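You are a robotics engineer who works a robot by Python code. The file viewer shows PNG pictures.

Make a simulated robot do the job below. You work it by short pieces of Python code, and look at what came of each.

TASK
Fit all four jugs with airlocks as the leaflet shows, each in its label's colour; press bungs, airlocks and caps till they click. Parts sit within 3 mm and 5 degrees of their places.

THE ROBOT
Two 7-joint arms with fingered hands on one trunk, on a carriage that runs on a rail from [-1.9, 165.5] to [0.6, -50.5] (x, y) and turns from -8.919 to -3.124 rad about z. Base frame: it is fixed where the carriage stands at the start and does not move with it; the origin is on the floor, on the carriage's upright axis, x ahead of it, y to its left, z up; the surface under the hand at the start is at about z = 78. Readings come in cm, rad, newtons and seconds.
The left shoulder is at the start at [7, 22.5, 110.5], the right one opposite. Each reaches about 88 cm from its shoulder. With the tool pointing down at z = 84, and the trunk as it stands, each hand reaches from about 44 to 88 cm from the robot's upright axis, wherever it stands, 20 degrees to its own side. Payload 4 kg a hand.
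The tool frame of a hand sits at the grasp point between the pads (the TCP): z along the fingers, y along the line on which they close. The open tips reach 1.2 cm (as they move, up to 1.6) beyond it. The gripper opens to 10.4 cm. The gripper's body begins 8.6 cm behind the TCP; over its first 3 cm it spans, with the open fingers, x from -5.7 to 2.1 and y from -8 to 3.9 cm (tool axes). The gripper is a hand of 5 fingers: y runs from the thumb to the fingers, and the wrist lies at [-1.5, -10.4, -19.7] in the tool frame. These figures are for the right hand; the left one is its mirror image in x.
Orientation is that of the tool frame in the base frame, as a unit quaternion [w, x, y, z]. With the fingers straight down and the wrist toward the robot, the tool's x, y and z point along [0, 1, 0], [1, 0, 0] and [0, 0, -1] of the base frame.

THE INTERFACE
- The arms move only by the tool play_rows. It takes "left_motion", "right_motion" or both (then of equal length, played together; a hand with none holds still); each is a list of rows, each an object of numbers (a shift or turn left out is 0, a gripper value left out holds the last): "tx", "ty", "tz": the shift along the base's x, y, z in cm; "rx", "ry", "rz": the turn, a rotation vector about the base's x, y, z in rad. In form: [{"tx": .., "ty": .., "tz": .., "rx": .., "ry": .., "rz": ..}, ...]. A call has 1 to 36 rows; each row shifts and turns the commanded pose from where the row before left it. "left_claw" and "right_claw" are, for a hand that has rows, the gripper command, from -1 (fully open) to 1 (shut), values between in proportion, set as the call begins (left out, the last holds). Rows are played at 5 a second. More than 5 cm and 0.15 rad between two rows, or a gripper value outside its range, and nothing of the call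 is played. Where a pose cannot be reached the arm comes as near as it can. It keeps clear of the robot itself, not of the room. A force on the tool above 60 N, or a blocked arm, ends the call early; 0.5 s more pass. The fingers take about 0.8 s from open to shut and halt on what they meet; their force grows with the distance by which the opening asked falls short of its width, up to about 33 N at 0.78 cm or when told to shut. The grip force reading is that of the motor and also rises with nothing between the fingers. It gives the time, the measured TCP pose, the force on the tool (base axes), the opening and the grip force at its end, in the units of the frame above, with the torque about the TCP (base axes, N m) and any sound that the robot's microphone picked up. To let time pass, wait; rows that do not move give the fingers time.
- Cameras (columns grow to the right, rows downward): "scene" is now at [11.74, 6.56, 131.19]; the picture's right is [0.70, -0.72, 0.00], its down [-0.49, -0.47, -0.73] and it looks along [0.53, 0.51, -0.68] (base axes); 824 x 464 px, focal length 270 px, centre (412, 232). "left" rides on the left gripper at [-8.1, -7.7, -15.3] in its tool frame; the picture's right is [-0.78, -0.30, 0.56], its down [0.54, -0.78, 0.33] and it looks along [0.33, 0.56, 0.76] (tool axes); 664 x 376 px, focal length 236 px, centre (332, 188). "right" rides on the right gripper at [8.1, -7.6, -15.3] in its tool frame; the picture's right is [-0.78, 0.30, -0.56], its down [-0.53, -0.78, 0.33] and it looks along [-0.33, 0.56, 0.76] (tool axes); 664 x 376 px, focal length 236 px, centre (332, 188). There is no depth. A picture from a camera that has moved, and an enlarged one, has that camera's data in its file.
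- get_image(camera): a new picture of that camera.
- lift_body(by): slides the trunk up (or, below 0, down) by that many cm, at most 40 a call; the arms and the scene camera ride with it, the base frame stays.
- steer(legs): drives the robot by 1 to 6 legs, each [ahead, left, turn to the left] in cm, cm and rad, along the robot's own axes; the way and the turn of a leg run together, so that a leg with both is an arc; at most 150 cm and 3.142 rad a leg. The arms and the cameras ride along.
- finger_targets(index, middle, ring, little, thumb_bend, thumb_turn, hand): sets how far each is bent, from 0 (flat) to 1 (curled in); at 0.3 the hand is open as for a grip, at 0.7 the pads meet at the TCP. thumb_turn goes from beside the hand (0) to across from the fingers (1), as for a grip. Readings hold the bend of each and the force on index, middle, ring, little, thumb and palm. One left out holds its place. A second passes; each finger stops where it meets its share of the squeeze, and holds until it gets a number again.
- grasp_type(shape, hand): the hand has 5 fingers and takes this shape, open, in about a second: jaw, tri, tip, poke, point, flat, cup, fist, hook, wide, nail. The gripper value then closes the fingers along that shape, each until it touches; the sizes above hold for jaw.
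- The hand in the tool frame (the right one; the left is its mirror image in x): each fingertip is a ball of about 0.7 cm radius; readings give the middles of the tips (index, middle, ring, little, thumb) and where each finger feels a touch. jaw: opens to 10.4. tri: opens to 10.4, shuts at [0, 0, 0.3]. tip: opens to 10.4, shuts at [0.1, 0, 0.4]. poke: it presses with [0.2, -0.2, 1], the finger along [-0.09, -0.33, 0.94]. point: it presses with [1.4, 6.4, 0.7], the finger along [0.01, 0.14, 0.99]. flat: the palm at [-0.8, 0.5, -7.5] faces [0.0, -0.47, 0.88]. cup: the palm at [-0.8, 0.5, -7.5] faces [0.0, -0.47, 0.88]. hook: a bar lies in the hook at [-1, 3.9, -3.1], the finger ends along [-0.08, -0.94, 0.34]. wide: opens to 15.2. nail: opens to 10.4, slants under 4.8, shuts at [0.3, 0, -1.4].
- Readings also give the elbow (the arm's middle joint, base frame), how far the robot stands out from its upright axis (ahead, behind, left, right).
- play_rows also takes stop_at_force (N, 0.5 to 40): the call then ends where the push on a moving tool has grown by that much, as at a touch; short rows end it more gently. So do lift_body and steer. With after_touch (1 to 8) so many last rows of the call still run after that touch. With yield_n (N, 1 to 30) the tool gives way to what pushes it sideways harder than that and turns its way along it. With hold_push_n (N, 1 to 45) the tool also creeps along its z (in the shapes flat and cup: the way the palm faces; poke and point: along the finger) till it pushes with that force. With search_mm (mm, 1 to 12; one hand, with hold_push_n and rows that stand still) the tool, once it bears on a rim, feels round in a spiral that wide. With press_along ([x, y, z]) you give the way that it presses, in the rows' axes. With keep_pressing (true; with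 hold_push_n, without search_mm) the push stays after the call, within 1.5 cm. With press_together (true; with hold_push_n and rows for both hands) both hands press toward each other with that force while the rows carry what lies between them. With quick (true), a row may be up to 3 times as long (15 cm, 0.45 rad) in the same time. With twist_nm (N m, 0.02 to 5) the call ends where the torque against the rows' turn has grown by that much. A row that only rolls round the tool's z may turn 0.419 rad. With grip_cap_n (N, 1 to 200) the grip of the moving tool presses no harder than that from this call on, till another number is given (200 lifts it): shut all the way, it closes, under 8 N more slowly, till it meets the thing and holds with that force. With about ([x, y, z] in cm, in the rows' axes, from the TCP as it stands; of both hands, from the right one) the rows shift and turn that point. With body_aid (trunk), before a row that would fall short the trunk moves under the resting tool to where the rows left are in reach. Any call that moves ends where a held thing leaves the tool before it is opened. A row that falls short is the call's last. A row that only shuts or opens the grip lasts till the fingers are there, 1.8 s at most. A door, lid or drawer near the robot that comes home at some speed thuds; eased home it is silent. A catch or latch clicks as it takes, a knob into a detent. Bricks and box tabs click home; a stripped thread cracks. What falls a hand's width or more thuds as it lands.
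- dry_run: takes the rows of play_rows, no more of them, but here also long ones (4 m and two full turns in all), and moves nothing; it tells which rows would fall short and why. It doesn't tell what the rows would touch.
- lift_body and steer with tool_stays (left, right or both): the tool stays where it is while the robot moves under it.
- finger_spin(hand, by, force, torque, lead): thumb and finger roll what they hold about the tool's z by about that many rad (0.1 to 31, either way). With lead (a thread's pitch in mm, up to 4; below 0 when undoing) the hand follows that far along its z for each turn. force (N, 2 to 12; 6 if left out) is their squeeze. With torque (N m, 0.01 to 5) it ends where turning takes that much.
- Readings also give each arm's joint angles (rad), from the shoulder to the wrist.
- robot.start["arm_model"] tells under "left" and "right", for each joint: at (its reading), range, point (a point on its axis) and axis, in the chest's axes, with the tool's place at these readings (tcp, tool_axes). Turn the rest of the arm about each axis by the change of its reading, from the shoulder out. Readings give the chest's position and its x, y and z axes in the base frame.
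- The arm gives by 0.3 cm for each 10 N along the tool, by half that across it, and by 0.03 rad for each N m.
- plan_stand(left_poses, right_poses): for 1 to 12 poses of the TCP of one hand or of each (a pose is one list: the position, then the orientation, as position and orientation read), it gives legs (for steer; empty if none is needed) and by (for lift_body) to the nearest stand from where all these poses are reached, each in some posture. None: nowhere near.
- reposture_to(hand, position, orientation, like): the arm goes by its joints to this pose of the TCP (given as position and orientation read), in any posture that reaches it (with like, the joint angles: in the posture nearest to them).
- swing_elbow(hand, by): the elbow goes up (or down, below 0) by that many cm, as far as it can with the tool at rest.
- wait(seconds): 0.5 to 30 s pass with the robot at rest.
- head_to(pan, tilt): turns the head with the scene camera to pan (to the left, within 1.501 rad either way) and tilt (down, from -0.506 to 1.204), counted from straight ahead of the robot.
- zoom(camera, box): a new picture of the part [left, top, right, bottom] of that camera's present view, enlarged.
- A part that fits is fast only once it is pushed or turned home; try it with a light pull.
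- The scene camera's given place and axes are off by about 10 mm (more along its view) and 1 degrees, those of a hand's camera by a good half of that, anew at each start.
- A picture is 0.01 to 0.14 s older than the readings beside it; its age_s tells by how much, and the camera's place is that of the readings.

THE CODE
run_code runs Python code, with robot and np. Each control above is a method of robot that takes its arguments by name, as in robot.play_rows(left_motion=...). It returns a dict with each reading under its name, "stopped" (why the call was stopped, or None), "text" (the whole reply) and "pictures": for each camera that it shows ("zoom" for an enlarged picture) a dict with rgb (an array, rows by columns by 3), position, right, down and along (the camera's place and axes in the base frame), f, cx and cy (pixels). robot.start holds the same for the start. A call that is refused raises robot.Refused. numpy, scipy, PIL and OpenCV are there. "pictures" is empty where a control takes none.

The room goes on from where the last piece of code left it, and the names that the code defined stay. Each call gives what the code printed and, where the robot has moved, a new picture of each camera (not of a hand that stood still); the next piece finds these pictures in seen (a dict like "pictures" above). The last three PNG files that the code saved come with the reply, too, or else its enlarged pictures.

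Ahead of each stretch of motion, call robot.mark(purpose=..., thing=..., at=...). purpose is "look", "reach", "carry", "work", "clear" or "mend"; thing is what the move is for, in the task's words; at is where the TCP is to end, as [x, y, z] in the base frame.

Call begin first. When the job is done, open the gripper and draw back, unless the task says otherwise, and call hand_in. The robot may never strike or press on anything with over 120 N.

Request:
begin()

```text
The code runs in /workdir/runs/start0.
clock: 0.0
left_position: [33.87, 47.08, 110.08]
left_orientation: [0.0, 0.707, 0.707, 0.0]
left_wrist_force: [-0.1, 0.3, -0.1]
left_moment: [0.0, 0.0, 0.0]
left_width: 10.36
left_finger_force: 0.2
left_shape: jaw
left_bend: [0.3, 0.3, 0.3, 0.3, 0.3, 0.97]
left_finger forces: [0.1, 0.0, 0.0, 0.1, 0.1, 0.1]
left_fingertips: [[-0.55, 5.81, 0.29], [1.07, 5.88, 0.36], [2.76, 6.03, 0.06], [4.31, 5.65, -1.89], [0.0, -5.96, 0.18]]
left_joint angles: [-0.461, 1.333, 1.367, 2.098, 1.604, -1.84, 0.305]
left_elbow: [4.72, 55.75, 104.76]
right_position: [44.89, 4.85, 108.33]
right_orientation: [-0.001, 0.707, 0.707, 0.0]
right_wrist_force: [0.5, 0.0, -0.2]
right_moment: [0.0, 0.02, 0.03]
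right_width: 10.37
right_finger_force: 0.0
right_shape: jaw
right_bend: [0.3, 0.3, 0.3, 0.3, 0.3, 0.97]
right_finger forces: [0.0, 0.0, 0.1, 0.1, 0.1, 0.1]
right_fingertips: [[0.61, 5.83, 0.32], [-1.11, 5.93, 0.42], [-2.79, 5.9, 0.06], [-4.32, 5.72, -1.91], [0.06, -5.93, 0.2]]
right_joint angles: [1.901, 0.216, -1.337, 1.906, -1.815, 1.82, -1.518]
right_elbow: [39.0, -28.07, 121.97]
trunk travel left (down, up): [-60.0, 34.0]
robot x, y, heading: [0.04, 0.47, -0.002]
stands out: [52.5, 22.8, 187.6, 72.7]
chest position: [-0.02, 0.07, 110.43]
chest axes: [[1.0, 0.0, 0.0], [0.0, 1.0, 0.0], [0.0, 0.0, 1.0]]
head pan, tilt: [0.771, 0.747]
at 0 s; pictures: scene, right, left
```

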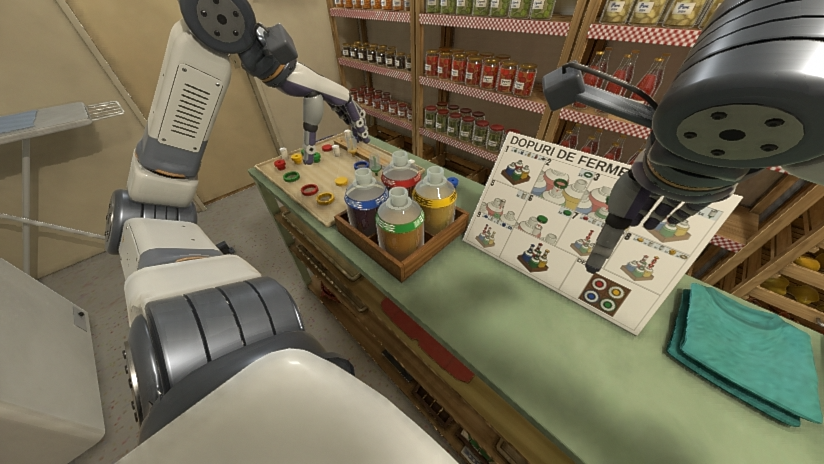

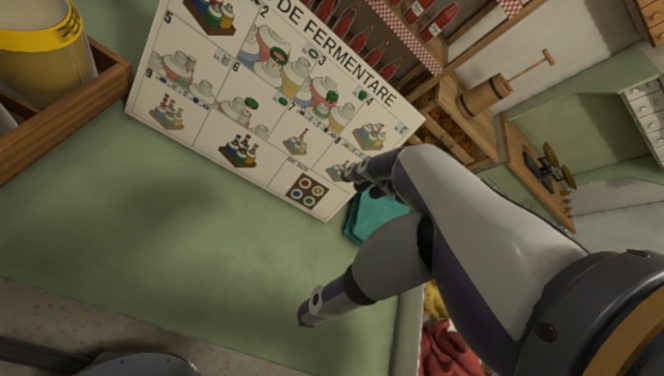

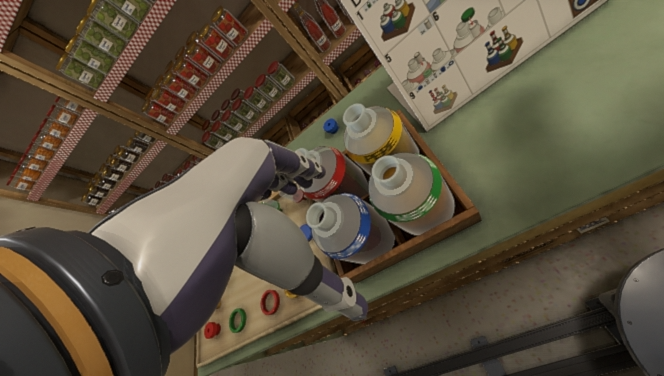

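```python
from PIL import Image
import json
print(robot.start.keys())
print(json.dumps(robot.start["arm_model"], default=lambda o: o.tolist() if hasattr(o,'tolist') else str(o)))
def save(p,name):
    Image.fromarray(np.asarray(p['rgb']).astype(np.uint8)).save(name)
z=robot.zoom(camera="scene",box=[455,120,755,340]); save(z['pictures']['zoom'],'a.png'); print(z['text'])
z=robot.zoom(camera="right",box=[115,0,435,230]); save(z['pictures']['zoom'],'b.png')
z=robot.zoom(camera="scene",box=[245,120,485,280]); save(z['pictures']['zoom'],'c.png')
print(z['pictures']['zoom'].keys(), z['pictures']['zoom']['rgb'].shape)
```

```text
dict_keys(['stopped', 'text', 'clock', 'left_position', 'left_orientation', 'left_wrist_force', 'left_moment', 'left_width', 'left_finger_force', 'left_shape', 'left_bend', 'left_finger forces', 'left_fingertips', 'left_joint angles', 'left_elbow', 'right_position', 'right_orientation', 'right_wrist_force', 'right_moment', 'right_width', 'right_finger_force', 'right_shape', 'right_bend', 'right_finger forces', 'right_fingertips', 'right_joint angles', 'right_elbow', 'trunk travel left (down, up)', 'robot x, y, heading', 'stands out', 'chest position', 'chest axes', 'head pan, tilt', 'pictures', 'arm_model'])
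{"left": {"at": [-0.46024, 1.3343, 1.36642, 2.09736, 1.60413, -1.83888, 0.30491], "range": [[-1.15192, 2.96706], [-0.40143, 2.56563], [-2.56563, 2.56563], [0.03491, 2.51327], [-2.86234, 2.86234], [-2.00713, 2.00713], [-3.00197, 3.00197]], "point": [[7.0, 15.5, 0.0], [7.0, 22.5, 0.0], [5.94, 32.42, -2.14], [4.67, 56.01, -5.61], [10.98, 54.95, 2.62], [23.5, 48.64, 19.27], [26.81, 48.64, 14.88]], "axis": [[0.0, -1.0, 0.0], [0.8959, 0.0, -0.4442], [0.1041, -0.9722, 0.2099], [0.7897, -0.0475, -0.6117], [-0.575, 0.2902, -0.7649], [-0.2401, -0.9537, -0.1813], [-0.6018, -0.0003, 0.7986]], "slides": [false, false, false, false, false, false, false], "tcp": [33.94, 47.15, -0.46], "tool_axes": [[0.0003, 1.0, 0.0006], [1.0, -0.0003, 0.0], [0.0, 0.0006, -1.0]]}, "right": {"at": [1.90066, 0.21625, -1.33657, 1.9066, -1.81584, 1.82038, -1.51861], "range": [[-1.15192, 2.96706], [-0.40143, 2.56563], [-2.56563, 2.56563], [0.03491, 2.51327], [-2.86234, 2.86234], [-2.00713, 2.00713], [-3.00197, 3.00197]], "point": [[7.0, -15.5, 0.0], [7.0, -22.5, 0.0], [16.42, -24.69, 3.23], [38.66, -27.9, 11.33], [38.55, -17.77, 13.83], [34.43, 3.29, 17.46], [37.74, 3.29, 13.07]], "axis": [[0.0, -1.0, 0.0], [0.324, 0.0, -0.9461], [0.924, -0.2146, 0.3164], [-0.3622, -0.2267, 0.9041], [-0.1891, 0.9677, 0.1669], [-0.7975, -0.0522, -0.601], [0.6019, 0.0, -0.7986]], "slides": [false, false, false, false, false, false, false], "tcp": [44.88, 4.79, -2.26], "tool_axes": [[0.0, 1.0, 0.0], [1.0, 0.0, 0.0], [0.0, 0.0, -1.0]]}}
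2.11 times; it has an f, cx and cy of its own
dict_keys(['position', 'right', 'down', 'along', 'f', 'cx', 'cy', 'age_s', 'rgb']) (464, 824, 3)
at 0 s; pictures: a.png, b.png, c.png
```

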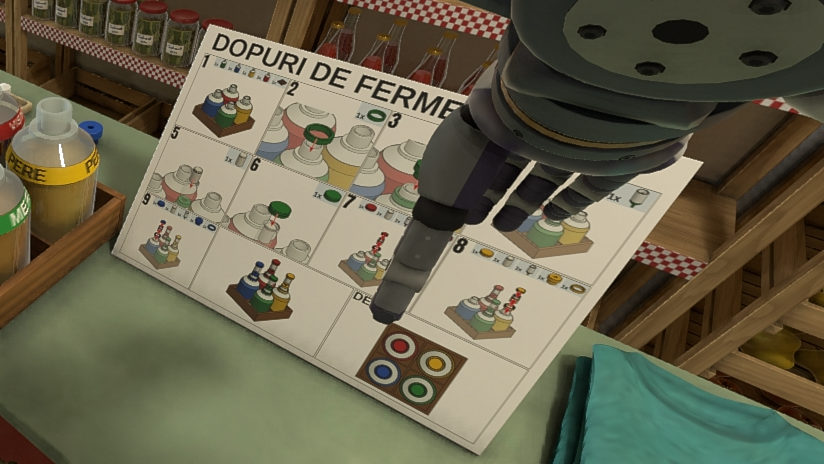

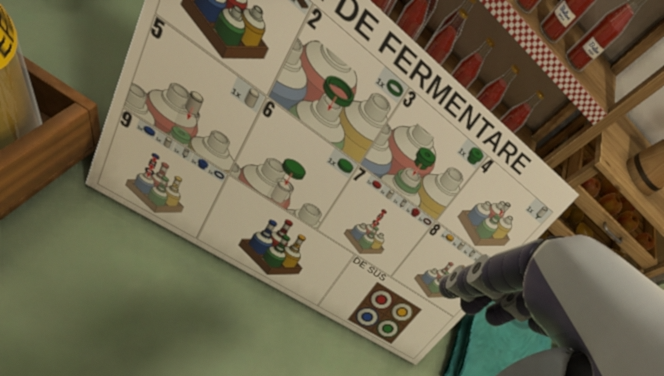

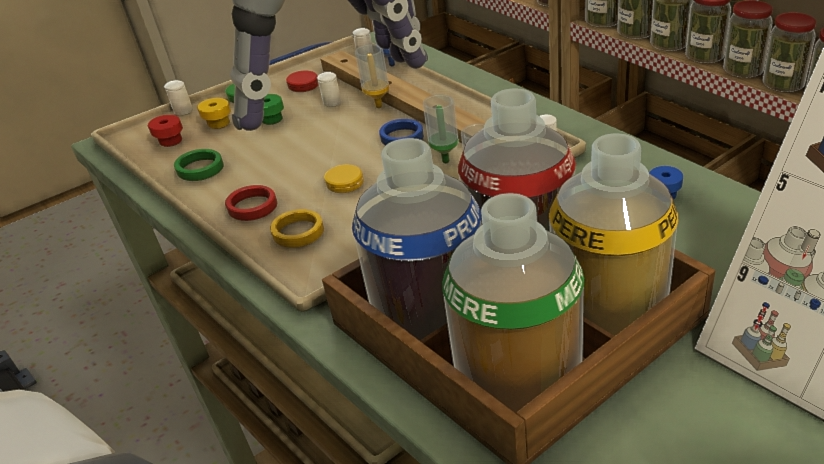

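```python
z=robot.zoom(camera="scene",box=[488,140,618,215]); save(z['pictures']['zoom'],'a.png'); print(z['text'])
z=robot.zoom(camera="scene",box=[465,175,595,250]); save(z['pictures']['zoom'],'b.png')
z=robot.zoom(camera="right",box=[230,20,400,140]); save(z['pictures']['zoom'],'c.png')
```

```text
6.19 times; it has an f, cx and cy of its own
at 0 s; pictures: a.png, b.png, c.png
```

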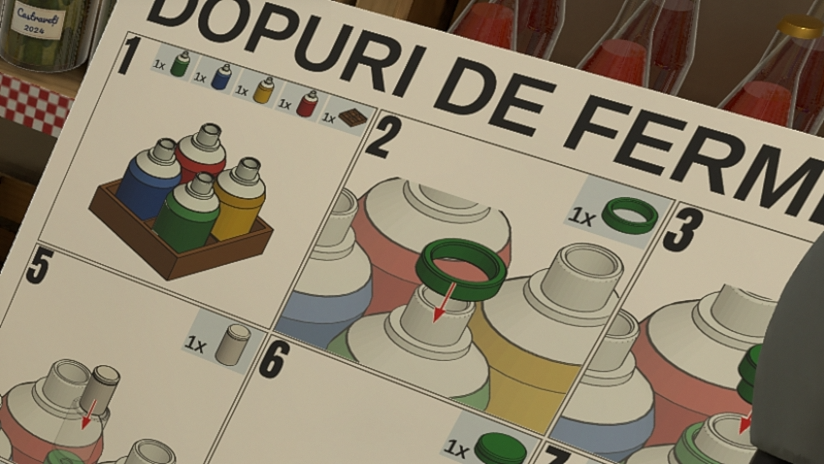

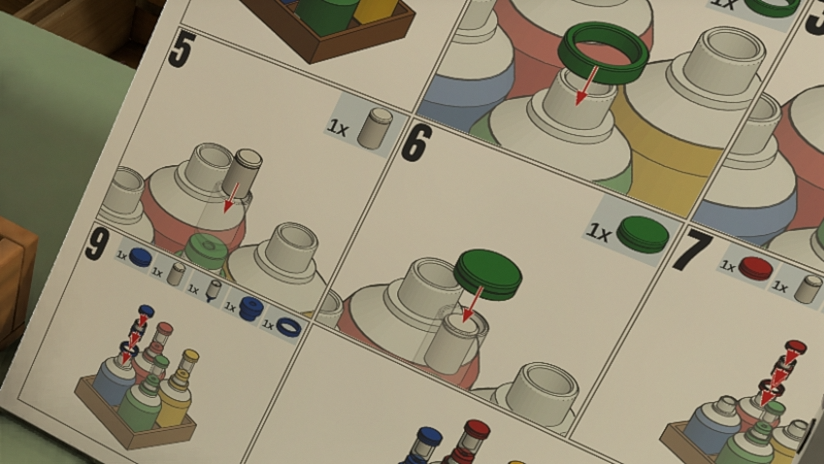

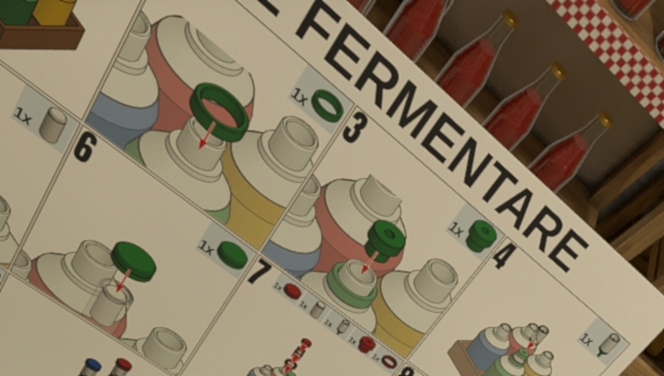

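```python
z=robot.zoom(camera="right",box=[320,80,430,150]); save(z['pictures']['zoom'],'a.png'); print(z['text'])
z=robot.zoom(camera="scene",box=[600,190,740,290]); save(z['pictures']['zoom'],'b.png')
z=robot.zoom(camera="scene",box=[500,215,640,320]); save(z['pictures']['zoom'],'c.png')
```

```text
5.37 times; it has an f, cx and cy of its own
at 0 s; pictures: a.png, b.png, c.png
```

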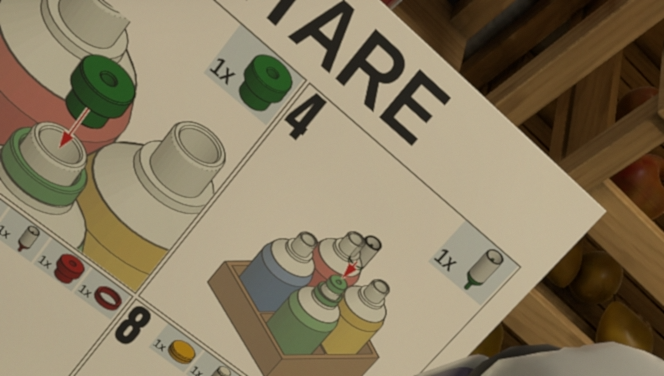

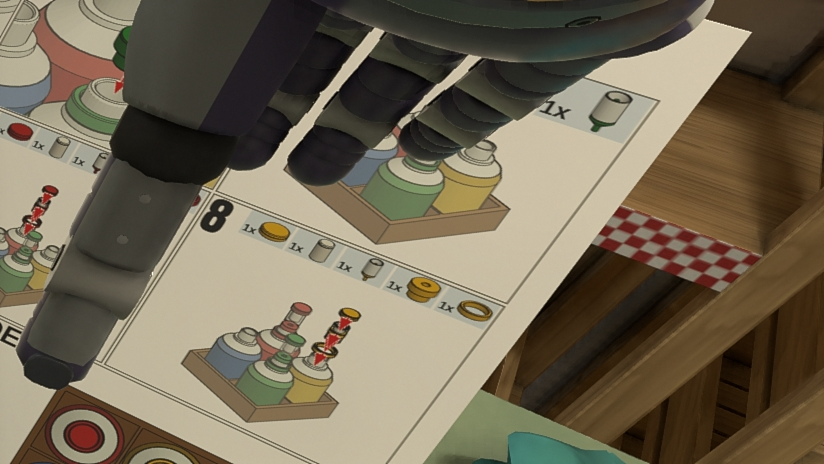

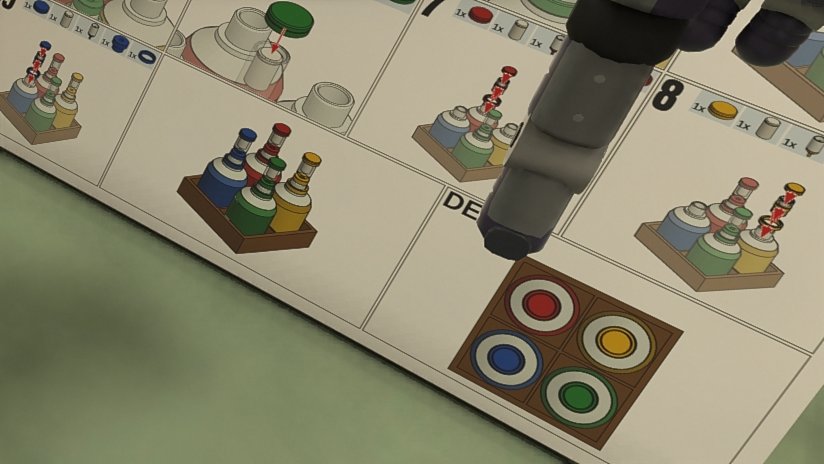

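```python
z=robot.zoom(camera="scene",box=[255,125,385,205]); save(z['pictures']['zoom'],'a.png'); print(z['text'])
z=robot.zoom(camera="scene",box=[335,120,475,200]); save(z['pictures']['zoom'],'b.png')
z=robot.zoom(camera="left",box=[180,90,490,370]); save(z['pictures']['zoom'],'c.png')
```

```text
5.80 times; it has an f, cx and cy of its own
at 0 s; pictures: a.png, b.png, c.png
```

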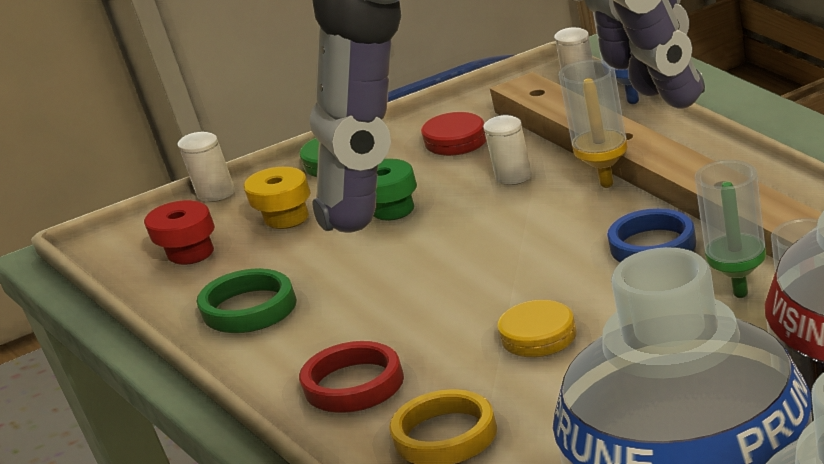

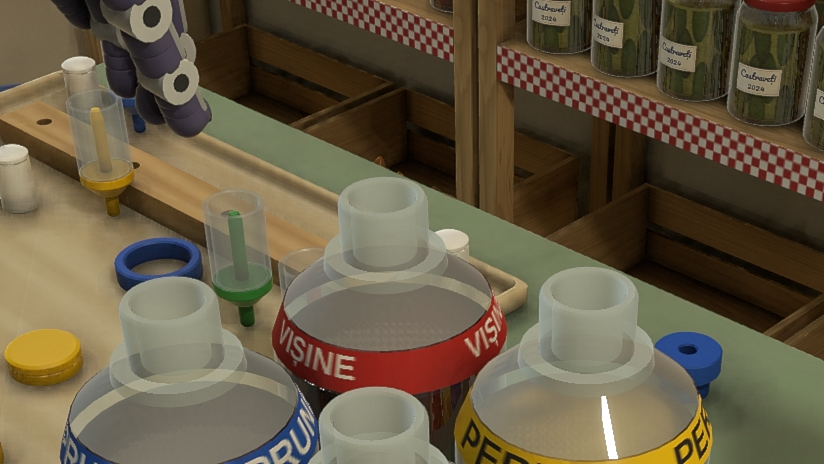

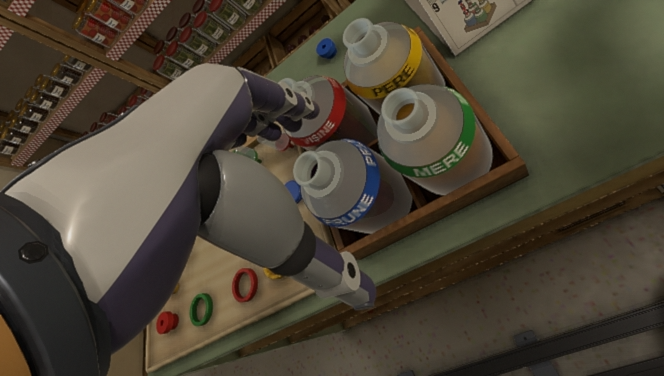

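```python
import numpy as np, cv2, pickle, os, time
from scipy.spatial.transform import Rotation as Rot
from scipy.optimize import least_squares
np.set_printoptions(precision=3,suppress=True,linewidth=160)
def q2R(q): return Rot.from_quat([q[1],q[2],q[3],q[0]]).as_matrix()
def R2q(R):
    q=Rot.from_matrix(R).as_quat(); return [float(q[3]),float(q[0]),float(q[1]),float(q[2])]
def camR(p): return np.array([p['right'],p['down'],p['along']],float).T
def ray(p,u,v):
    d=camR(p)@np.array([(u-p['cx'])/p['f'],(v-p['cy'])/p['f'],1.]); return np.array(p['position'],float),d/np.linalg.norm(d)
def onz(p,u,v,z):
    o,d=ray(p,u,v); return o+d*(z-o[2])/d[2]
def proj(p,X):
    Y=(np.atleast_2d(X)-np.array(p['position']))@camR(p)
    return np.c_[p['cx']+p['f']*Y[:,0]/Y[:,2],p['cy']+p['f']*Y[:,1]/Y[:,2]]
def tri(rs):
    A=np.zeros((3,3));b=np.zeros(3)
    for o,d in rs:
        M=np.eye(3)-np.outer(d,d);A+=M;b+=M@o
    X=np.linalg.solve(A,b)
    return X,[float(np.linalg.norm(np.cross(X-o,d))) for o,d in rs]
S0=robot.start['pictures']
for k,p in S0.items(): print(k,{a:b for a,b in p.items() if a!='rgb'})
for n,a,b in [('green',(399,191),(388,171)),('blue',(363.5,173),(315,213)),('yellow',(436,171),(353,114))]:
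    print(n,tri([ray(S0['scene'],*a),ray(S0['left'],*b)]))
for n,a,b in [('redbung',(280,162),(209,329)),('gring',(291,175),(237,320)),('rring',(309,189),(270,302)),('bluebung',(453,180),(330,125))]:
    print(n,tri([ray(S0['scene'],*a),ray(S0['left'],*b)]))
for n,a in [('tray1',(255,166)),('tray2',(329,226)),('tray3',(352,131)),('tray4',(424,169)),('table corner',(249,169)),('leaf bl',(463,240)),('leaf br',(638,334)),('crate',(403,282))]:
    print(n,onz(S0['scene'],*a,78.5))
print(robot.start['text'])
```

```text
scene {'position': array([ 11.74,   6.56, 131.19]), 'right': array([ 0.697, -0.717,  0.   ]), 'down': array([-0.487, -0.474, -0.734]), 'along': array([ 0.526,  0.511, -0.68 ]), 'f': 269.5, 'cx': 412.0, 'cy': 232.0, 'age_s': 0.015}
right {'position': array([ 37.09,  13.05, 123.58]), 'right': array([ 0.294, -0.777,  0.557]), 'down': array([-0.777, -0.533, -0.334]), 'along': array([ 0.556, -0.335, -0.761]), 'f': 236.1, 'cx': 332.0, 'cy': 188.0, 'age_s': 0.031}
left {'position': array([ 26.38,  39.02, 125.36]), 'right': array([-0.296, -0.775, -0.558]), 'down': array([-0.777,  0.536, -0.332]), 'along': array([ 0.556,  0.336, -0.76 ]), 'f': 236.1, 'cx': 332.0, 'cy': 188.0, 'age_s': 0.029}
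green (array([43.972, 42.419, 98.137]), [0.5581124719605637, 0.5581124719605629])
blue (array([45.31 , 56.021, 96.677]), [0.11618305973567422, 0.11618305973567317])
yellow (array([57.272, 42.903, 97.432]), [0.21821040972120145, 0.21821040972122305])
redbung (array([ 43.01 , 107.794,  81.466]), [0.7316261902385737, 0.7316261902385575])
gring (array([41.727, 97.017, 80.752]), [0.6324465057575714, 0.6324465057575798])
rring (array([42.058, 85.548, 79.86 ]), [0.5762436049915188, 0.5762436049915308])
bluebung (array([78.18 , 52.22 , 81.113]), [0.6857964435808283, 0.6857964435808329])
tray1 [ 36.923 116.699  78.5  ]
tray2 [37.314 65.563 78.5  ]
tray3 [ 83.758 117.043  78.5  ]
tray4 [81.291 67.766 78.5  ]
table corner [ 34.346 116.037  78.5  ]
leaf bl [60.065 33.73  78.5  ]
leaf br [62.716 -8.255 78.5  ]
crate [38.362 35.461 78.5  ]
clock: 0.0
left_position: [33.87, 47.08, 110.08]
left_orientation: [0.0, 0.707, 0.707, 0.0]
left_wrist_force: [-0.1, 0.3, -0.1]
left_moment: [0.0, 0.0, 0.0]
left_width: 10.36
left_finger_force: 0.2
left_shape: jaw
left_bend: [0.3, 0.3, 0.3, 0.3, 0.3, 0.97]
left_finger forces: [0.1, 0.0, 0.0, 0.1, 0.1, 0.1]
left_fingertips: [[-0.55, 5.81, 0.29], [1.07, 5.88, 0.36], [2.76, 6.03, 0.06], [4.31, 5.65, -1.89], [0.0, -5.96, 0.18]]
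left_joint angles: [-0.461, 1.333, 1.367, 2.098, 1.604, -1.84, 0.305]
left_elbow: [4.72, 55.75, 104.76]
right_position: [44.89, 4.85, 108.33]
right_orientation: [-0.001, 0.707, 0.707, 0.0]
right_wrist_force: [0.5, 0.0, -0.2]
right_moment: [0.0, 0.02, 0.03]
right_width: 10.37
right_finger_force: 0.0
right_shape: jaw
right_bend: [0.3, 0.3, 0.3, 0.3, 0.3, 0.97]
right_finger forces: [0.0, 0.0, 0.1, 0.1, 0.1, 0.1]
right_fingertips: [[0.61, 5.83, 0.32], [-1.11, 5.93, 0.42], [-2.79, 5.9, 0.06], [-4.32, 5.72, -1.91], [0.06, -5.93, 0.2]]
right_joint angles: [1.901, 0.216, -1.337, 1.906, -1.815, 1.82, -1.518]
right_elbow: [39.0, -28.07, 121.97]
trunk travel left (down, up): [-60.0, 34.0]
robot x, y, heading: [0.04, 0.47, -0.002]
stands out: [52.5, 22.8, 187.6, 72.7]
chest position: [-0.02, 0.07, 110.43]
chest axes: [[1.0, 0.0, 0.0], [0.0, 1.0, 0.0], [0.0, 0.0, 1.0]]
head pan, tilt: [0.771, 0.747]
at 0 s; pictures: none, as the robot has not moved
```

```python
AM=robot.start['arm_model']
def fk(hand,q,pts=False):
    m=AM[hand]; R=np.eye(3); t=np.zeros(3); P=[];Ax=[]
    for i in range(7):
        a=np.array(m['axis'][i]); a=a/np.linalg.norm(a); p=np.array(m['point'][i])
        P.append(R@p+t);Ax.append(R@a)
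        Ri=Rot.from_rotvec(a*(q[i]-m['at'][i])).as_matrix()
        t=R@(p-Ri@p)+t; R=R@Ri
    X=R@np.array(m['tcp'])+t; T=R@np.array(m['tool_axes']).T
    return (X,T,np.array(P),np.array(Ax)) if pts else (X,T)
R0=np.array([[0,1,0],[1,0,0],[0,0,-1.]]).T
def Rz(a): return Rot.from_rotvec([0,0,a]).as_matrix()
def Ry(deg): return Rz(np.radians(deg))@R0
def ik(hand,X,T,q0,chest,it=100):
    rg=np.array(AM[hand]['range']); q=np.array(q0,float); X=np.array(X)-np.array(chest); mid=rg.mean(1);hw=(rg[:,1]-rg[:,0])/2
    for k in range(it):
        x,t,P,A=fk(hand,q,True)
        e=np.r_[(X-x)/30,Rot.from_matrix(T@t.T).as_rotvec()]
        J=np.vstack([np.cross(A,x-P).T/30,A.T])
        Ji=J.T@np.linalg.inv(J@J.T+1e-3*np.eye(6))
        s=(q-mid)/hw
        dq=Ji@e+(np.eye(7)-np.linalg.pinv(J)@J)@(-0.1*s**5)*(k<it-10)
        dq*=min(1,0.3/max(1e-9,np.abs(dq).max()))
        q=np.clip(q+dq,rg[:,0],rg[:,1])
    x,t,P,A=fk(hand,q,True)
    return q,np.linalg.norm(X-x),np.linalg.norm(Rot.from_matrix(T@t.T).as_rotvec()),np.min(np.minimum(q-rg[:,0],rg[:,1]-q)),P+chest
qL0=AM['left']['at'];qR0=AM['right']['at']
pts={'gjug':(44,42.5,96),'gtop':(44,42.5,118),'rjug':(57.5,56,96),'yjug':(57.3,43,96),'ytop':(57.3,43,118),'bjug':(45,56,96),'btop':(45,56,118),'t1':(43,108,80),'t2':(42,77,80),'t3':(79,112,82),'t4':(78,72,82),'bb':(78,52,81)}
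for cy,cz in [(55,110.4),(62,110.4),(70,110.4),(62,120),(62,130)]:
    print('stand',cy,cz)
    for yaw in (0,-25,-50):
        out=[]
        for n,X in pts.items():
            q,e,er,mg,P=ik('left',X,Ry(yaw),qL0,np.array([0,cy,cz]),60)
            out.append(f"{n}:{'X' if e>0.2 or er>0.01 else ''}{mg:.2f}")
        print('  ',yaw,' '.join(out))
```

```text
stand 55 110.4
   0 gjug:X0.00 gtop:X0.00 rjug:X0.00 yjug:X0.00 ytop:X0.00 bjug:X0.00 btop:X0.00 t1:0.64 t2:0.08 t3:X0.00 t4:X0.00 bb:X0.00
   -25 gjug:X0.00 gtop:X0.00 rjug:X0.00 yjug:X0.00 ytop:X0.00 bjug:X0.00 btop:X0.00 t1:0.79 t2:0.15 t3:X0.00 t4:X0.00 bb:X0.00
   -50 gjug:X0.00 gtop:X0.00 rjug:X0.00 yjug:X0.00 ytop:X0.00 bjug:X0.00 btop:X0.00 t1:0.71 t2:0.27 t3:X0.00 t4:X0.00 bb:X0.00
stand 62 110.4
   0 gjug:X0.00 gtop:X0.00 rjug:X0.00 yjug:X0.00 ytop:X0.00 bjug:X0.00 btop:X0.00 t1:0.45 t2:0.00 t3:X0.00 t4:X0.00 bb:X0.00
   -25 gjug:X0.00 gtop:X0.00 rjug:X0.00 yjug:X0.00 ytop:X0.00 bjug:X0.00 btop:X0.00 t1:0.60 t2:0.07 t3:X0.00 t4:X0.00 bb:X0.00
   -50 gjug:X0.00 gtop:X0.00 rjug:X0.00 yjug:X0.00 ytop:X0.00 bjug:X0.00 btop:X0.00 t1:0.78 t2:0.12 t3:X0.00 t4:X0.00 bb:X0.00
stand 70 110.4
   0 gjug:X0.00 gtop:X0.00 rjug:X0.00 yjug:X0.00 ytop:X0.00 bjug:X0.00 btop:X0.00 t1:0.28 t2:X0.00 t3:X0.00 t4:X0.00 bb:X0.00
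   -25 gjug:X0.00 gtop:X0.00 rjug:X0.00 yjug:X0.00 ytop:X0.00 bjug:X0.00 btop:X0.00 t1:0.40 t2:X0.00 t3:X0.00 t4:X0.00 bb:X0.00
   -50 gjug:X0.00 gtop:X0.00 rjug:X0.00 yjug:X0.00 ytop:X0.00 bjug:X0.00 btop:X0.00 t1:0.57 t2:0.00 t3:X0.00 t4:X0.00 bb:X0.00
stand 62 120
   0 gjug:X0.00 gtop:X0.00 rjug:X0.00 yjug:X0.00 ytop:X0.00 bjug:X0.00 btop:X0.00 t1:0.59 t2:X0.00 t3:X0.00 t4:X0.00 bb:X0.00
   -25 gjug:X0.00 gtop:X0.00 rjug:X0.00 yjug:X0.00 ytop:X0.00 bjug:X0.00 btop:X0.00 t1:0.74 t2:X0.00 t3:X0.00 t4:X0.00 bb:X0.00
   -50 gjug:X0.00 gtop:X0.00 rjug:X0.00 yjug:X0.00 ytop:X0.00 bjug:X0.00 btop:X0.00 t1:0.91 t2:X0.00 t3:X0.00 t4:X0.00 bb:X0.00
stand 62 130
   0 gjug:X0.00 gtop:X0.00 rjug:X0.00 yjug:X0.00 ytop:X0.00 bjug:X0.00 btop:X0.00 t1:0.82 t2:0.53 t3:X0.00 t4:X0.00 bb:X0.00
   -25 gjug:X0.00 gtop:X0.00 rjug:X0.00 yjug:X0.00 ytop:X0.00 bjug:X0.00 btop:X0.00 t1:0.90 t2:0.55 t3:X0.00 t4:X0.00 bb:X0.00
   -50 gjug:X0.00 gtop:X0.00 rjug:X0.00 yjug:X0.00 ytop:X0.00 bjug:X0.00 btop:X0.00 t1:0.96 t2:0.64 t3:X0.00 t4:X0.00 bb:X0.00
at 0 s; pictures: none, as the robot has not moved
```

```python
def rv2R(a,th):
    K=np.array([[0,-a[2],a[1]],[a[2],0,-a[0]],[-a[1],a[0],0]]);return np.eye(3)+np.sin(th)*K+(1-np.cos(th))*K@K
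AMn={h:dict(a=[np.array(x)/np.linalg.norm(x) for x in AM[h]['axis']],p=[np.array(x) for x in AM[h]['point']],at=np.array(AM[h]['at']),tcp=np.array(AM[h]['tcp']),T=np.array(AM[h]['tool_axes']).T) for h in ('left','right')}
def fk(hand,q,pts=False):
    m=AMn[hand]; R=np.eye(3); t=np.zeros(3); P=[];Ax=[]
    for i in range(7):
        a=m['a'][i];p=m['p'][i]
        P.append(R@p+t);Ax.append(R@a)
        Ri=rv2R(a,q[i]-m['at'][i])
        t=R@(p-Ri@p)+t; R=R@Ri
    X=R@m['tcp']+t; T=R@m['T']
    return (X,T,np.array(P),np.array(Ax)) if pts else (X,T)
rng=np.random.default_rng(0)
rg=np.array(AM['left']['range'])
t0=time.time()
for cz in (110.4,130,142):
  for n in ('gjug','gtop','t3'):
    sols=[]
    for k in range(12):
        q0=rg[:,0]+(rg[:,1]-rg[:,0])*rng.random(7)
        q,e,er,mg,P=ik('left',pts[n],Ry(-25),q0,np.array([0,60,cz]),60)
        if e<0.2 and er<0.01: sols.append((mg,q,P[3]))
    sols.sort(key=lambda s:-s[0])
    print(cz,n,len(sols))
    for s in sols[:3]: print('    ',round(s[0],2),s[1],s[2])
print(time.time()-t0)
```

```text
110.4 gjug 2
     0.38 [ 1.819 -0.02  -1.623  1.78  -1.984  1.351 -1.689] [ 39.938  79.837 118.635]
     0.38 [ 1.883 -0.025 -1.678  1.78  -1.939  1.288 -1.662] [ 39.358  79.672 120.635]
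110.4 gtop 5
     0.38 [ 2.384 -0.019 -1.622  1.449 -1.322  1.288 -2.043] [ 30.398  79.852 135.003]
     0.37 [ 2.185 -0.032 -1.388  1.449 -1.555  1.497 -2.015] [ 34.501  79.435 130.253]
     0.34 [ 2.074 -0.061 -1.257  1.449  1.456 -1.619  1.121] [ 36.329  78.549 127.252]
110.4 t3 0
130 gjug 6
     0.39 [ 1.155 -0.009 -1.621  1.701  0.528 -1.407  1.331] [ 38.045  80.199 116.191]
     0.36 [ 1.379 -0.044 -1.828  1.701  0.68  -1.27   1.533] [ 40.162  79.084 123.044]
     0.33 [ 1.467 -0.071 -1.909  1.7   -2.407  1.207 -1.53 ] [ 40.528  78.216 125.838]
130 gtop 4
     0.38 [ 1.901 -0.017 -1.625  1.766 -1.901  1.325 -1.701] [ 39.16   79.919 140.904]
     0.38 [ 1.769 -0.018 -1.511  1.767  1.143 -1.455  1.388] [ 40.269  79.91  136.803]
     0.34 [ 2.161 -0.061 -1.849  1.766 -1.712  1.054 -1.631] [ 35.398  78.509 148.369]
130 t3 0
142 gjug 4
     0.27 [ 0.384 -0.129 -1.066  1.476 -0.124 -1.26   0.693] [ 20.431  76.396 111.306]
     0.26 [ 1.264 -0.133 -2.084  1.476 -2.603  1.05  -1.452] [ 38.605  76.276 130.947]
     0.0 [ 0.217 -0.243 -0.863  1.476  2.862  1.218 -2.669] [ 15.277  72.838 110.41 ]
142 gtop 4
     0.37 [ 1.239 -0.033 -1.418  1.786  0.651 -1.603  1.241] [ 39.163  79.412 131.238]
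     0.33 [ 1.109 -0.06  -1.309  1.786  0.537 -1.682  1.124] [ 37.504  78.528 127.388]
     0.22 [ 0.889 -0.141 -1.128  1.786  0.313 -1.784  0.896] [ 33.467  75.927 121.602]
142 t3 0
7.4858317375183105
at 0 s; pictures: none, as the robot has not moved
```

```python
za=robot.zoom(camera="scene",box=[255,125,385,205])['pictures']['zoom']
zb=robot.zoom(camera="scene",box=[335,120,475,200])['pictures']['zoom']
est={}
for n,p,uv,z in [('rbung',za,(177,214),81),('ybung',za,(275,180),81),('gbung',za,(386,172),81),('f1',za,(198,140),82.3),('f2',za,(503,124),82.3),('f3',za,(571,35),82.3),('gcap',za,(325,150),79.6),('rcap',za,(453,126),79.6),('ycap',za,(536,318),79.6),('gring',za,(246,293),79.6),('rring',za,(351,369),79.6),('yring',za,(443,420),79.6),('bring',za,(651,229),79.6),('yair',za,(606,185),78.5),('gair',za,(740,294),78.5),('bair',za,(632,101),78.5),('rair',zb,(310,265),86),('f4',zb,(450,238),82.3),('bbung',zb,(688,349),80.6)]:
    est[n]=onz(p,*uv,z);print(n,est[n])
def ikw(hand,X,T,q0,base,it=50):
    # base=(x,y,z,heading)
    Rb=Rz(base[3]); c=np.array(base[:3],float)
    q,e,er,mg,P=ik(hand,Rb.T@(np.array(X)-c),Rb.T@T,q0,np.zeros(3),it)
    return q,e,er,mg,P@Rb.T+c
qs=np.array([1.0,0.3,-1.3,1.7,0.5,-1.5,1.0])
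tg={'gjug':(44,42.5,96),'gtop':(44,42.5,116),'yjug':(57.3,43,96),'ytop':(57.3,43,116),'bjug':(45,56,96),'btop':(45,56,116),'t1':(43,108,80),'t2':(42,77,80),'t3':est['f3'],'t4':est['f4'],'bb':est['bbung']}
for cy,h,cz in [(62,-0.4,122),(62,-0.6,122),(70,-0.6,122),(70,-0.8,122),(62,-0.6,130),(55,-0.6,122)]:
    sh=np.array([0,cy,0])+Rz(h)@np.array([7,22.5,0])
    print('stand',cy,h,cz,sh)
    for dy in (20,0,-20):
        out=[]
        for n,X in tg.items():
            az=np.degrees(np.arctan2(X[1]-sh[1],X[0]-sh[0]))
            q,e,er,mg,P=ikw('left',X,Ry(az+dy),qs,(0,cy,cz,h),40)
            out.append(f"{n}:{'X' if e>0.2 or er>0.01 else ''}{mg:.2f}")
        print('  ',dy,' '.join(out))
```

```text
rbung [ 43.542 107.913  81.   ]
ybung [ 50.379 107.656  81.   ]
gbung [ 56.251 103.279  81.   ]
f1 [ 48.578 114.215  82.3  ]
f2 [ 64.634 101.244  82.3  ]
f3 [ 77.102 110.503  82.3  ]
gcap [ 56.234 112.109  79.6  ]
rcap [ 64.796 108.837  79.6  ]
ycap [53.716 82.461 79.6  ]
gring [42.729 97.944 79.6  ]
rring [42.887 85.6   79.6  ]
yring [43.829 77.29  79.6  ]
bring [65.473 86.173 79.6  ]
yair [68.298 95.17  78.5  ]
gair [65.384 77.101 78.5  ]
bair [ 77.98  104.821  78.5  ]
rair [64.437 69.335 86.   ]
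f4 [77.357 70.614 82.3  ]
bbung [79.793 53.018 80.6  ]
stand 62 -0.4 122 [15.209 79.998  0.   ]
   20 gjug:0.36 gtop:0.35 yjug:0.48 ytop:0.34 bjug:0.15 btop:0.23 t1:0.41 t2:0.12 t3:0.79 t4:0.87 bb:0.65
   0 gjug:0.45 gtop:0.45 yjug:0.69 ytop:0.47 bjug:0.14 btop:0.23 t1:0.42 t2:0.12 t3:0.81 t4:1.10 bb:0.66
   -20 gjug:0.50 gtop:0.56 yjug:0.85 ytop:0.58 bjug:0.19 btop:0.27 t1:0.47 t2:0.15 t3:0.69 t4:1.13 bb:0.51
stand 62 -0.6 122 [18.482 76.618  0.   ]
   20 gjug:0.29 gtop:0.30 yjug:0.43 ytop:0.27 bjug:0.00 btop:0.09 t1:0.14 t2:0.06 t3:0.89 t4:0.86 bb:0.96
   0 gjug:0.29 gtop:0.36 yjug:0.60 ytop:0.41 bjug:X0.00 btop:0.09 t1:0.19 t2:0.05 t3:0.90 t4:1.09 bb:1.00
   -20 gjug:0.34 gtop:0.41 yjug:0.66 ytop:0.54 bjug:0.04 btop:0.13 t1:0.22 t2:0.09 t3:0.80 t4:1.16 bb:0.91
stand 70 -0.6 122 [18.482 84.618  0.   ]
   20 gjug:0.39 gtop:0.33 yjug:0.50 ytop:0.33 bjug:0.17 btop:0.26 t1:0.11 t2:0.08 t3:1.13 t4:0.85 bb:0.75
   0 gjug:0.52 gtop:0.45 yjug:0.71 ytop:0.47 bjug:0.17 btop:0.25 t1:0.20 t2:0.07 t3:1.06 t4:1.10 bb:0.76
   -20 gjug:0.58 gtop:0.55 yjug:0.88 ytop:0.57 bjug:0.22 btop:0.30 t1:0.25 t2:0.11 t3:1.05 t4:1.23 bb:0.63
stand 70 -0.8 122 [21.017 80.654  0.   ]
   20 gjug:0.34 gtop:0.28 yjug:0.45 ytop:0.26 bjug:0.02 btop:0.12 t1:0.03 t2:0.02 t3:0.89 t4:0.88 bb:0.96
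   0 gjug:0.35 gtop:0.39 yjug:0.64 ytop:0.41 bjug:0.02 btop:0.11 t1:0.09 t2:0.02 t3:0.84 t4:1.01 bb:1.04
   -20 gjug:0.41 gtop:0.48 yjug:0.69 ytop:0.53 bjug:0.07 btop:0.16 t1:0.09 t2:0.05 t3:0.83 t4:1.07 bb:0.96
stand 62 -0.6 130 [18.482 76.618  0.   ]
   20 gjug:0.38 gtop:0.28 yjug:0.55 ytop:0.32 bjug:0.10 btop:X0.00 t1:X0.00 t2:0.30 t3:0.61 t4:1.02 bb:0.72
   0 gjug:0.37 gtop:0.28 yjug:0.68 ytop:0.49 bjug:0.10 btop:X0.00 t1:X0.00 t2:0.29 t3:0.62 t4:1.20 bb:0.73
   -20 gjug:0.42 gtop:0.33 yjug:0.73 ytop:0.65 bjug:0.14 btop:0.04 t1:X0.00 t2:0.32 t3:0.46 t4:1.13 bb:0.60
stand 55 -0.6 122 [18.482 69.618  0.   ]
   20 gjug:0.11 gtop:0.20 yjug:0.39 ytop:0.22 bjug:X0.00 btop:X0.00 t1:0.20 t2:0.08 t3:0.55 t4:0.90 bb:0.93
   0 gjug:0.11 gtop:0.20 yjug:0.44 ytop:0.37 bjug:X0.00 btop:X0.00 t1:0.29 t2:0.07 t3:0.57 t4:1.08 bb:1.13
   -20 gjug:0.16 gtop:0.24 yjug:0.50 ytop:0.50 bjug:X0.00 btop:0.03 t1:0.27 t2:0.11 t3:X0.00 t4:1.14 bb:1.05
at 0 s; pictures: 014_zoom.png, 015_zoom.png
```

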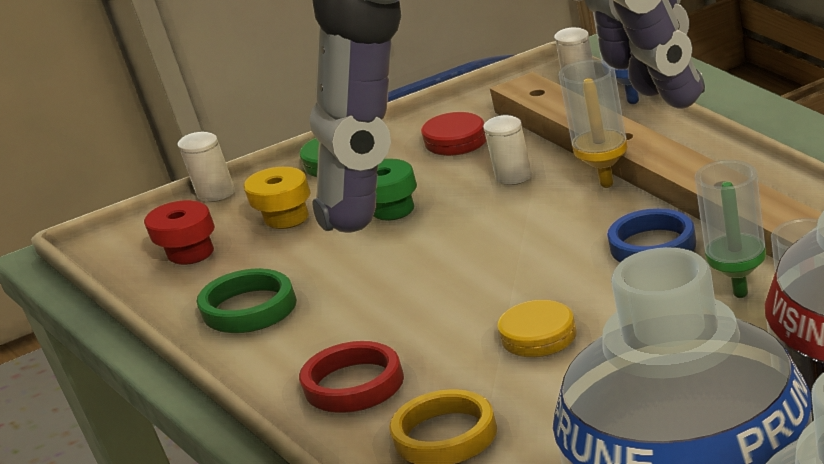

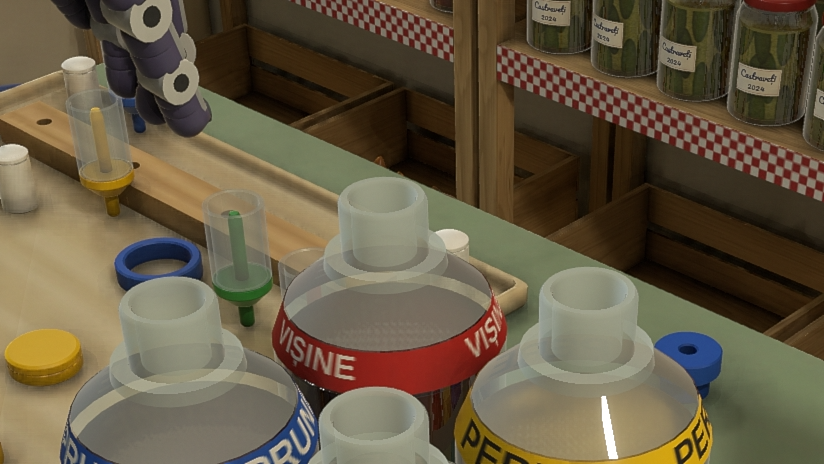

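```python
tg={'gjug':(44,42.5,96),'gtop':(44,42.5,114),'yjug':(57.3,43,96),'ytop':(57.3,43,114),'bjug':(45,56,96),'btop':(45,56,114),'t1':(43,108,80),'t2':(43,77,80),'t2u':(45,72,104),'t3':est['f3'],'bb':est['bbung']}
t0=time.time()
for cy,h,cz in [(62,-0.2,115),(62,-0.2,125),(66,-0.2,125),(62,-0.3,125),(66,-0.3,125),(66,-0.3,132),(70,-0.3,125),(70,-0.4,128)]:
    sh=np.array([0,cy,0])+Rz(h)@np.array([7,22.5,0])
    print('stand',cy,h,cz,sh)
    for dy in (0,-25):
        out=[]
        for n,X in tg.items():
            az=np.degrees(np.arctan2(X[1]-sh[1],X[0]-sh[0]))
            q,e,er,mg,P=ikw('left',X,Ry(az+dy),qs,(0,cy,cz,h),40)
            rg=np.array(AM['left']['range']);j=np.argmin(np.minimum(q-rg[:,0],rg[:,1]-q))+1
            out.append(f"{n}:{'X' if e>0.2 or er>0.01 else ''}{mg:.2f}j{j}")
        print('  ',dy,' '.join(out))
print(time.time()-t0)
```

```text
stand 62 -0.2 115 [11.331 82.661  0.   ]
   0 gjug:0.56j6 gtop:0.48j6 yjug:0.62j2 ytop:0.50j6 bjug:0.28j4 btop:0.41j6 t1:0.32j4 t2:0.08j4 t2u:0.07j4 t3:0.76j4 bb:0.27j4
   -25 gjug:0.68j4 gtop:0.57j6 yjug:0.65j2 ytop:0.57j2 bjug:0.35j4 btop:0.51j6 t1:0.39j4 t2:0.14j4 t2u:0.14j4 t3:0.57j4 bb:X0.03j4
stand 62 -0.2 125 [11.331 82.661  0.   ]
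   0 gjug:0.64j4 gtop:0.52j6 yjug:0.62j2 ytop:0.58j6 bjug:0.32j4 btop:0.32j4 t1:0.52j4 t2:0.31j4 t2u:0.02j4 t3:0.42j4 bb:X0.00j4
   -25 gjug:0.70j2 gtop:0.66j2 yjug:0.65j2 ytop:0.63j2 bjug:0.39j4 btop:0.39j4 t1:0.59j4 t2:0.36j4 t2u:0.09j4 t3:X0.28j4 bb:X0.04j4
stand 66 -0.2 125 [11.331 86.661  0.   ]
   0 gjug:0.54j2 gtop:0.51j2 yjug:0.51j2 ytop:0.49j2 bjug:0.41j4 btop:0.41j4 t1:0.46j4 t2:0.33j4 t2u:0.07j4 t3:0.62j4 bb:X0.00j4
   -25 gjug:0.59j2 gtop:0.55j2 yjug:0.54j2 ytop:0.51j2 bjug:0.48j4 btop:0.48j4 t1:0.52j4 t2:0.38j4 t2u:0.14j4 t3:0.35j4 bb:X0.00j4
stand 62 -0.3 125 [13.337 81.426  0.   ]
   0 gjug:0.56j4 gtop:0.50j6 yjug:0.75j2 ytop:0.54j6 bjug:0.25j4 btop:0.24j4 t1:0.50j4 t2:0.26j4 t2u:X0.00j4 t3:0.60j4 bb:X0.00j4
   -25 gjug:0.63j4 gtop:0.63j4 yjug:0.80j2 ytop:0.67j6 bjug:0.32j4 btop:0.31j4 t1:0.56j4 t2:0.31j4 t2u:0.02j4 t3:0.32j4 bb:X0.30j4
stand 66 -0.3 125 [13.337 85.426  0.   ]
   0 gjug:0.66j2 gtop:0.52j6 yjug:0.65j2 ytop:0.57j6 bjug:0.33j4 btop:0.33j4 t1:0.43j4 t2:0.28j4 t2u:X0.00j4 t3:0.75j4 bb:X0.00j4
   -25 gjug:0.71j2 gtop:0.66j6 yjug:0.68j2 ytop:0.66j2 bjug:0.40j4 btop:0.40j4 t1:0.49j4 t2:0.33j4 t2u:0.06j4 t3:0.57j4 bb:X0.07j4
stand 66 -0.3 132 [13.337 85.426  0.   ]
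   0 gjug:0.66j2 gtop:0.56j6 yjug:0.63j2 ytop:0.64j6 bjug:0.42j4 btop:0.29j4 t1:0.63j4 t2:0.48j4 t2u:0.04j4 t3:0.39j4 bb:X0.03j4
   -25 gjug:0.71j2 gtop:0.69j2 yjug:0.66j2 ytop:0.68j2 bjug:0.49j4 btop:0.36j4 t1:0.65j7 t2:0.53j4 t2u:0.11j4 t3:X0.00j4 bb:X0.31j4
stand 70 -0.3 125 [13.337 89.426  0.   ]
   0 gjug:0.55j2 gtop:0.53j2 yjug:0.54j2 ytop:0.52j2 bjug:0.43j4 btop:0.43j4 t1:0.37j4 t2:0.31j4 t2u:0.05j4 t3:0.86j4 bb:X0.00j4
   -25 gjug:0.60j2 gtop:0.56j2 yjug:0.56j2 ytop:0.54j2 bjug:0.50j4 btop:0.50j4 t1:0.43j4 t2:0.36j4 t2u:0.12j4 t3:0.71j4 bb:X0.02j4
stand 70 -0.4 128 [15.209 87.998  0.   ]
   0 gjug:0.68j2 gtop:0.54j6 yjug:0.67j2 ytop:0.60j6 bjug:0.38j4 btop:0.32j4 t1:0.44j4 t2:0.34j4 t2u:X0.00j4 t3:0.86j4 bb:X0.02j4
   -25 gjug:0.73j2 gtop:0.70j6 yjug:0.71j2 ytop:0.70j2 bjug:0.45j4 btop:0.39j4 t1:0.49j4 t2:0.39j4 t2u:0.06j4 t3:0.71j4 bb:X0.30j4
8.2324960231781
at 0 s; pictures: none, as the robot has not moved
```

```python
SIZE={'scene':(824,464),'left':(664,376),'right':(664,376)}
DB={}
def mosaic(cam,n=4):
    W,H=SIZE[cam]; big=np.zeros((H*n,W*n,3),np.uint8); ref=None
    for i in range(n):
        for j in range(n):
            p=robot.zoom(camera=cam,box=[j*W/n,i*H/n,(j+1)*W/n,(i+1)*H/n])['pictures']['zoom']
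            big[i*H:(i+1)*H,j*W:(j+1)*W]=p['rgb']
            if ref is None: ref={k:v for k,v in p.items() if k!='rgb'}
            else:
                assert abs(p['cx']+j*W-ref['cx'])<0.6 and abs(p['cy']+i*H-ref['cy'])<0.6,(p['cx'],p['cy'],ref,i,j)
    ref['rgb']=big; ref['cam']=cam
    return ref
t0=time.time()
for c in ('scene','left','right'):
    DB['s0_'+c]=mosaic(c); print({k:v for k,v in DB['s0_'+c].items() if k!='rgb'},time.time()-t0)
ST={'s0':{k:v for k,v in robot.start.items() if k not in('pictures','arm_model')}}
Image.fromarray(DB['s0_left']['rgb'][350:1450,700:2000]).save('a.png')
print(robot.start['pictures']['left']['right'].tolist(),robot.start['left_orientation'])
```

```text
{'position': array([ 11.74,   6.56, 131.19]), 'right': array([ 0.697, -0.717,  0.   ]), 'down': array([-0.487, -0.474, -0.734]), 'along': array([ 0.526,  0.511, -0.68 ]), 'f': 1078.2, 'cx': 1648.0, 'cy': 928.0, 'age_s': 0.015, 'cam': 'scene'} 22.507266759872437
{'position': array([ 26.38,  39.02, 125.36]), 'right': array([-0.296, -0.775, -0.558]), 'down': array([-0.777,  0.536, -0.332]), 'along': array([ 0.556,  0.336, -0.76 ]), 'f': 944.3, 'cx': 1328.0, 'cy': 752.0, 'age_s': 0.029, 'cam': 'left'} 39.59254479408264
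{'position': array([ 37.09,  13.05, 123.58]), 'right': array([ 0.294, -0.777,  0.557]), 'down': array([-0.777, -0.533, -0.334]), 'along': array([ 0.556, -0.335, -0.761]), 'f': 944.3, 'cx': 1328.0, 'cy': 752.0, 'age_s': 0.031, 'cam': 'right'} 55.240020751953125
[-0.2961, -0.7749, -0.5585] [0.0, 0.707, 0.707, 0.0]
at 0 s; pictures: a.png
```

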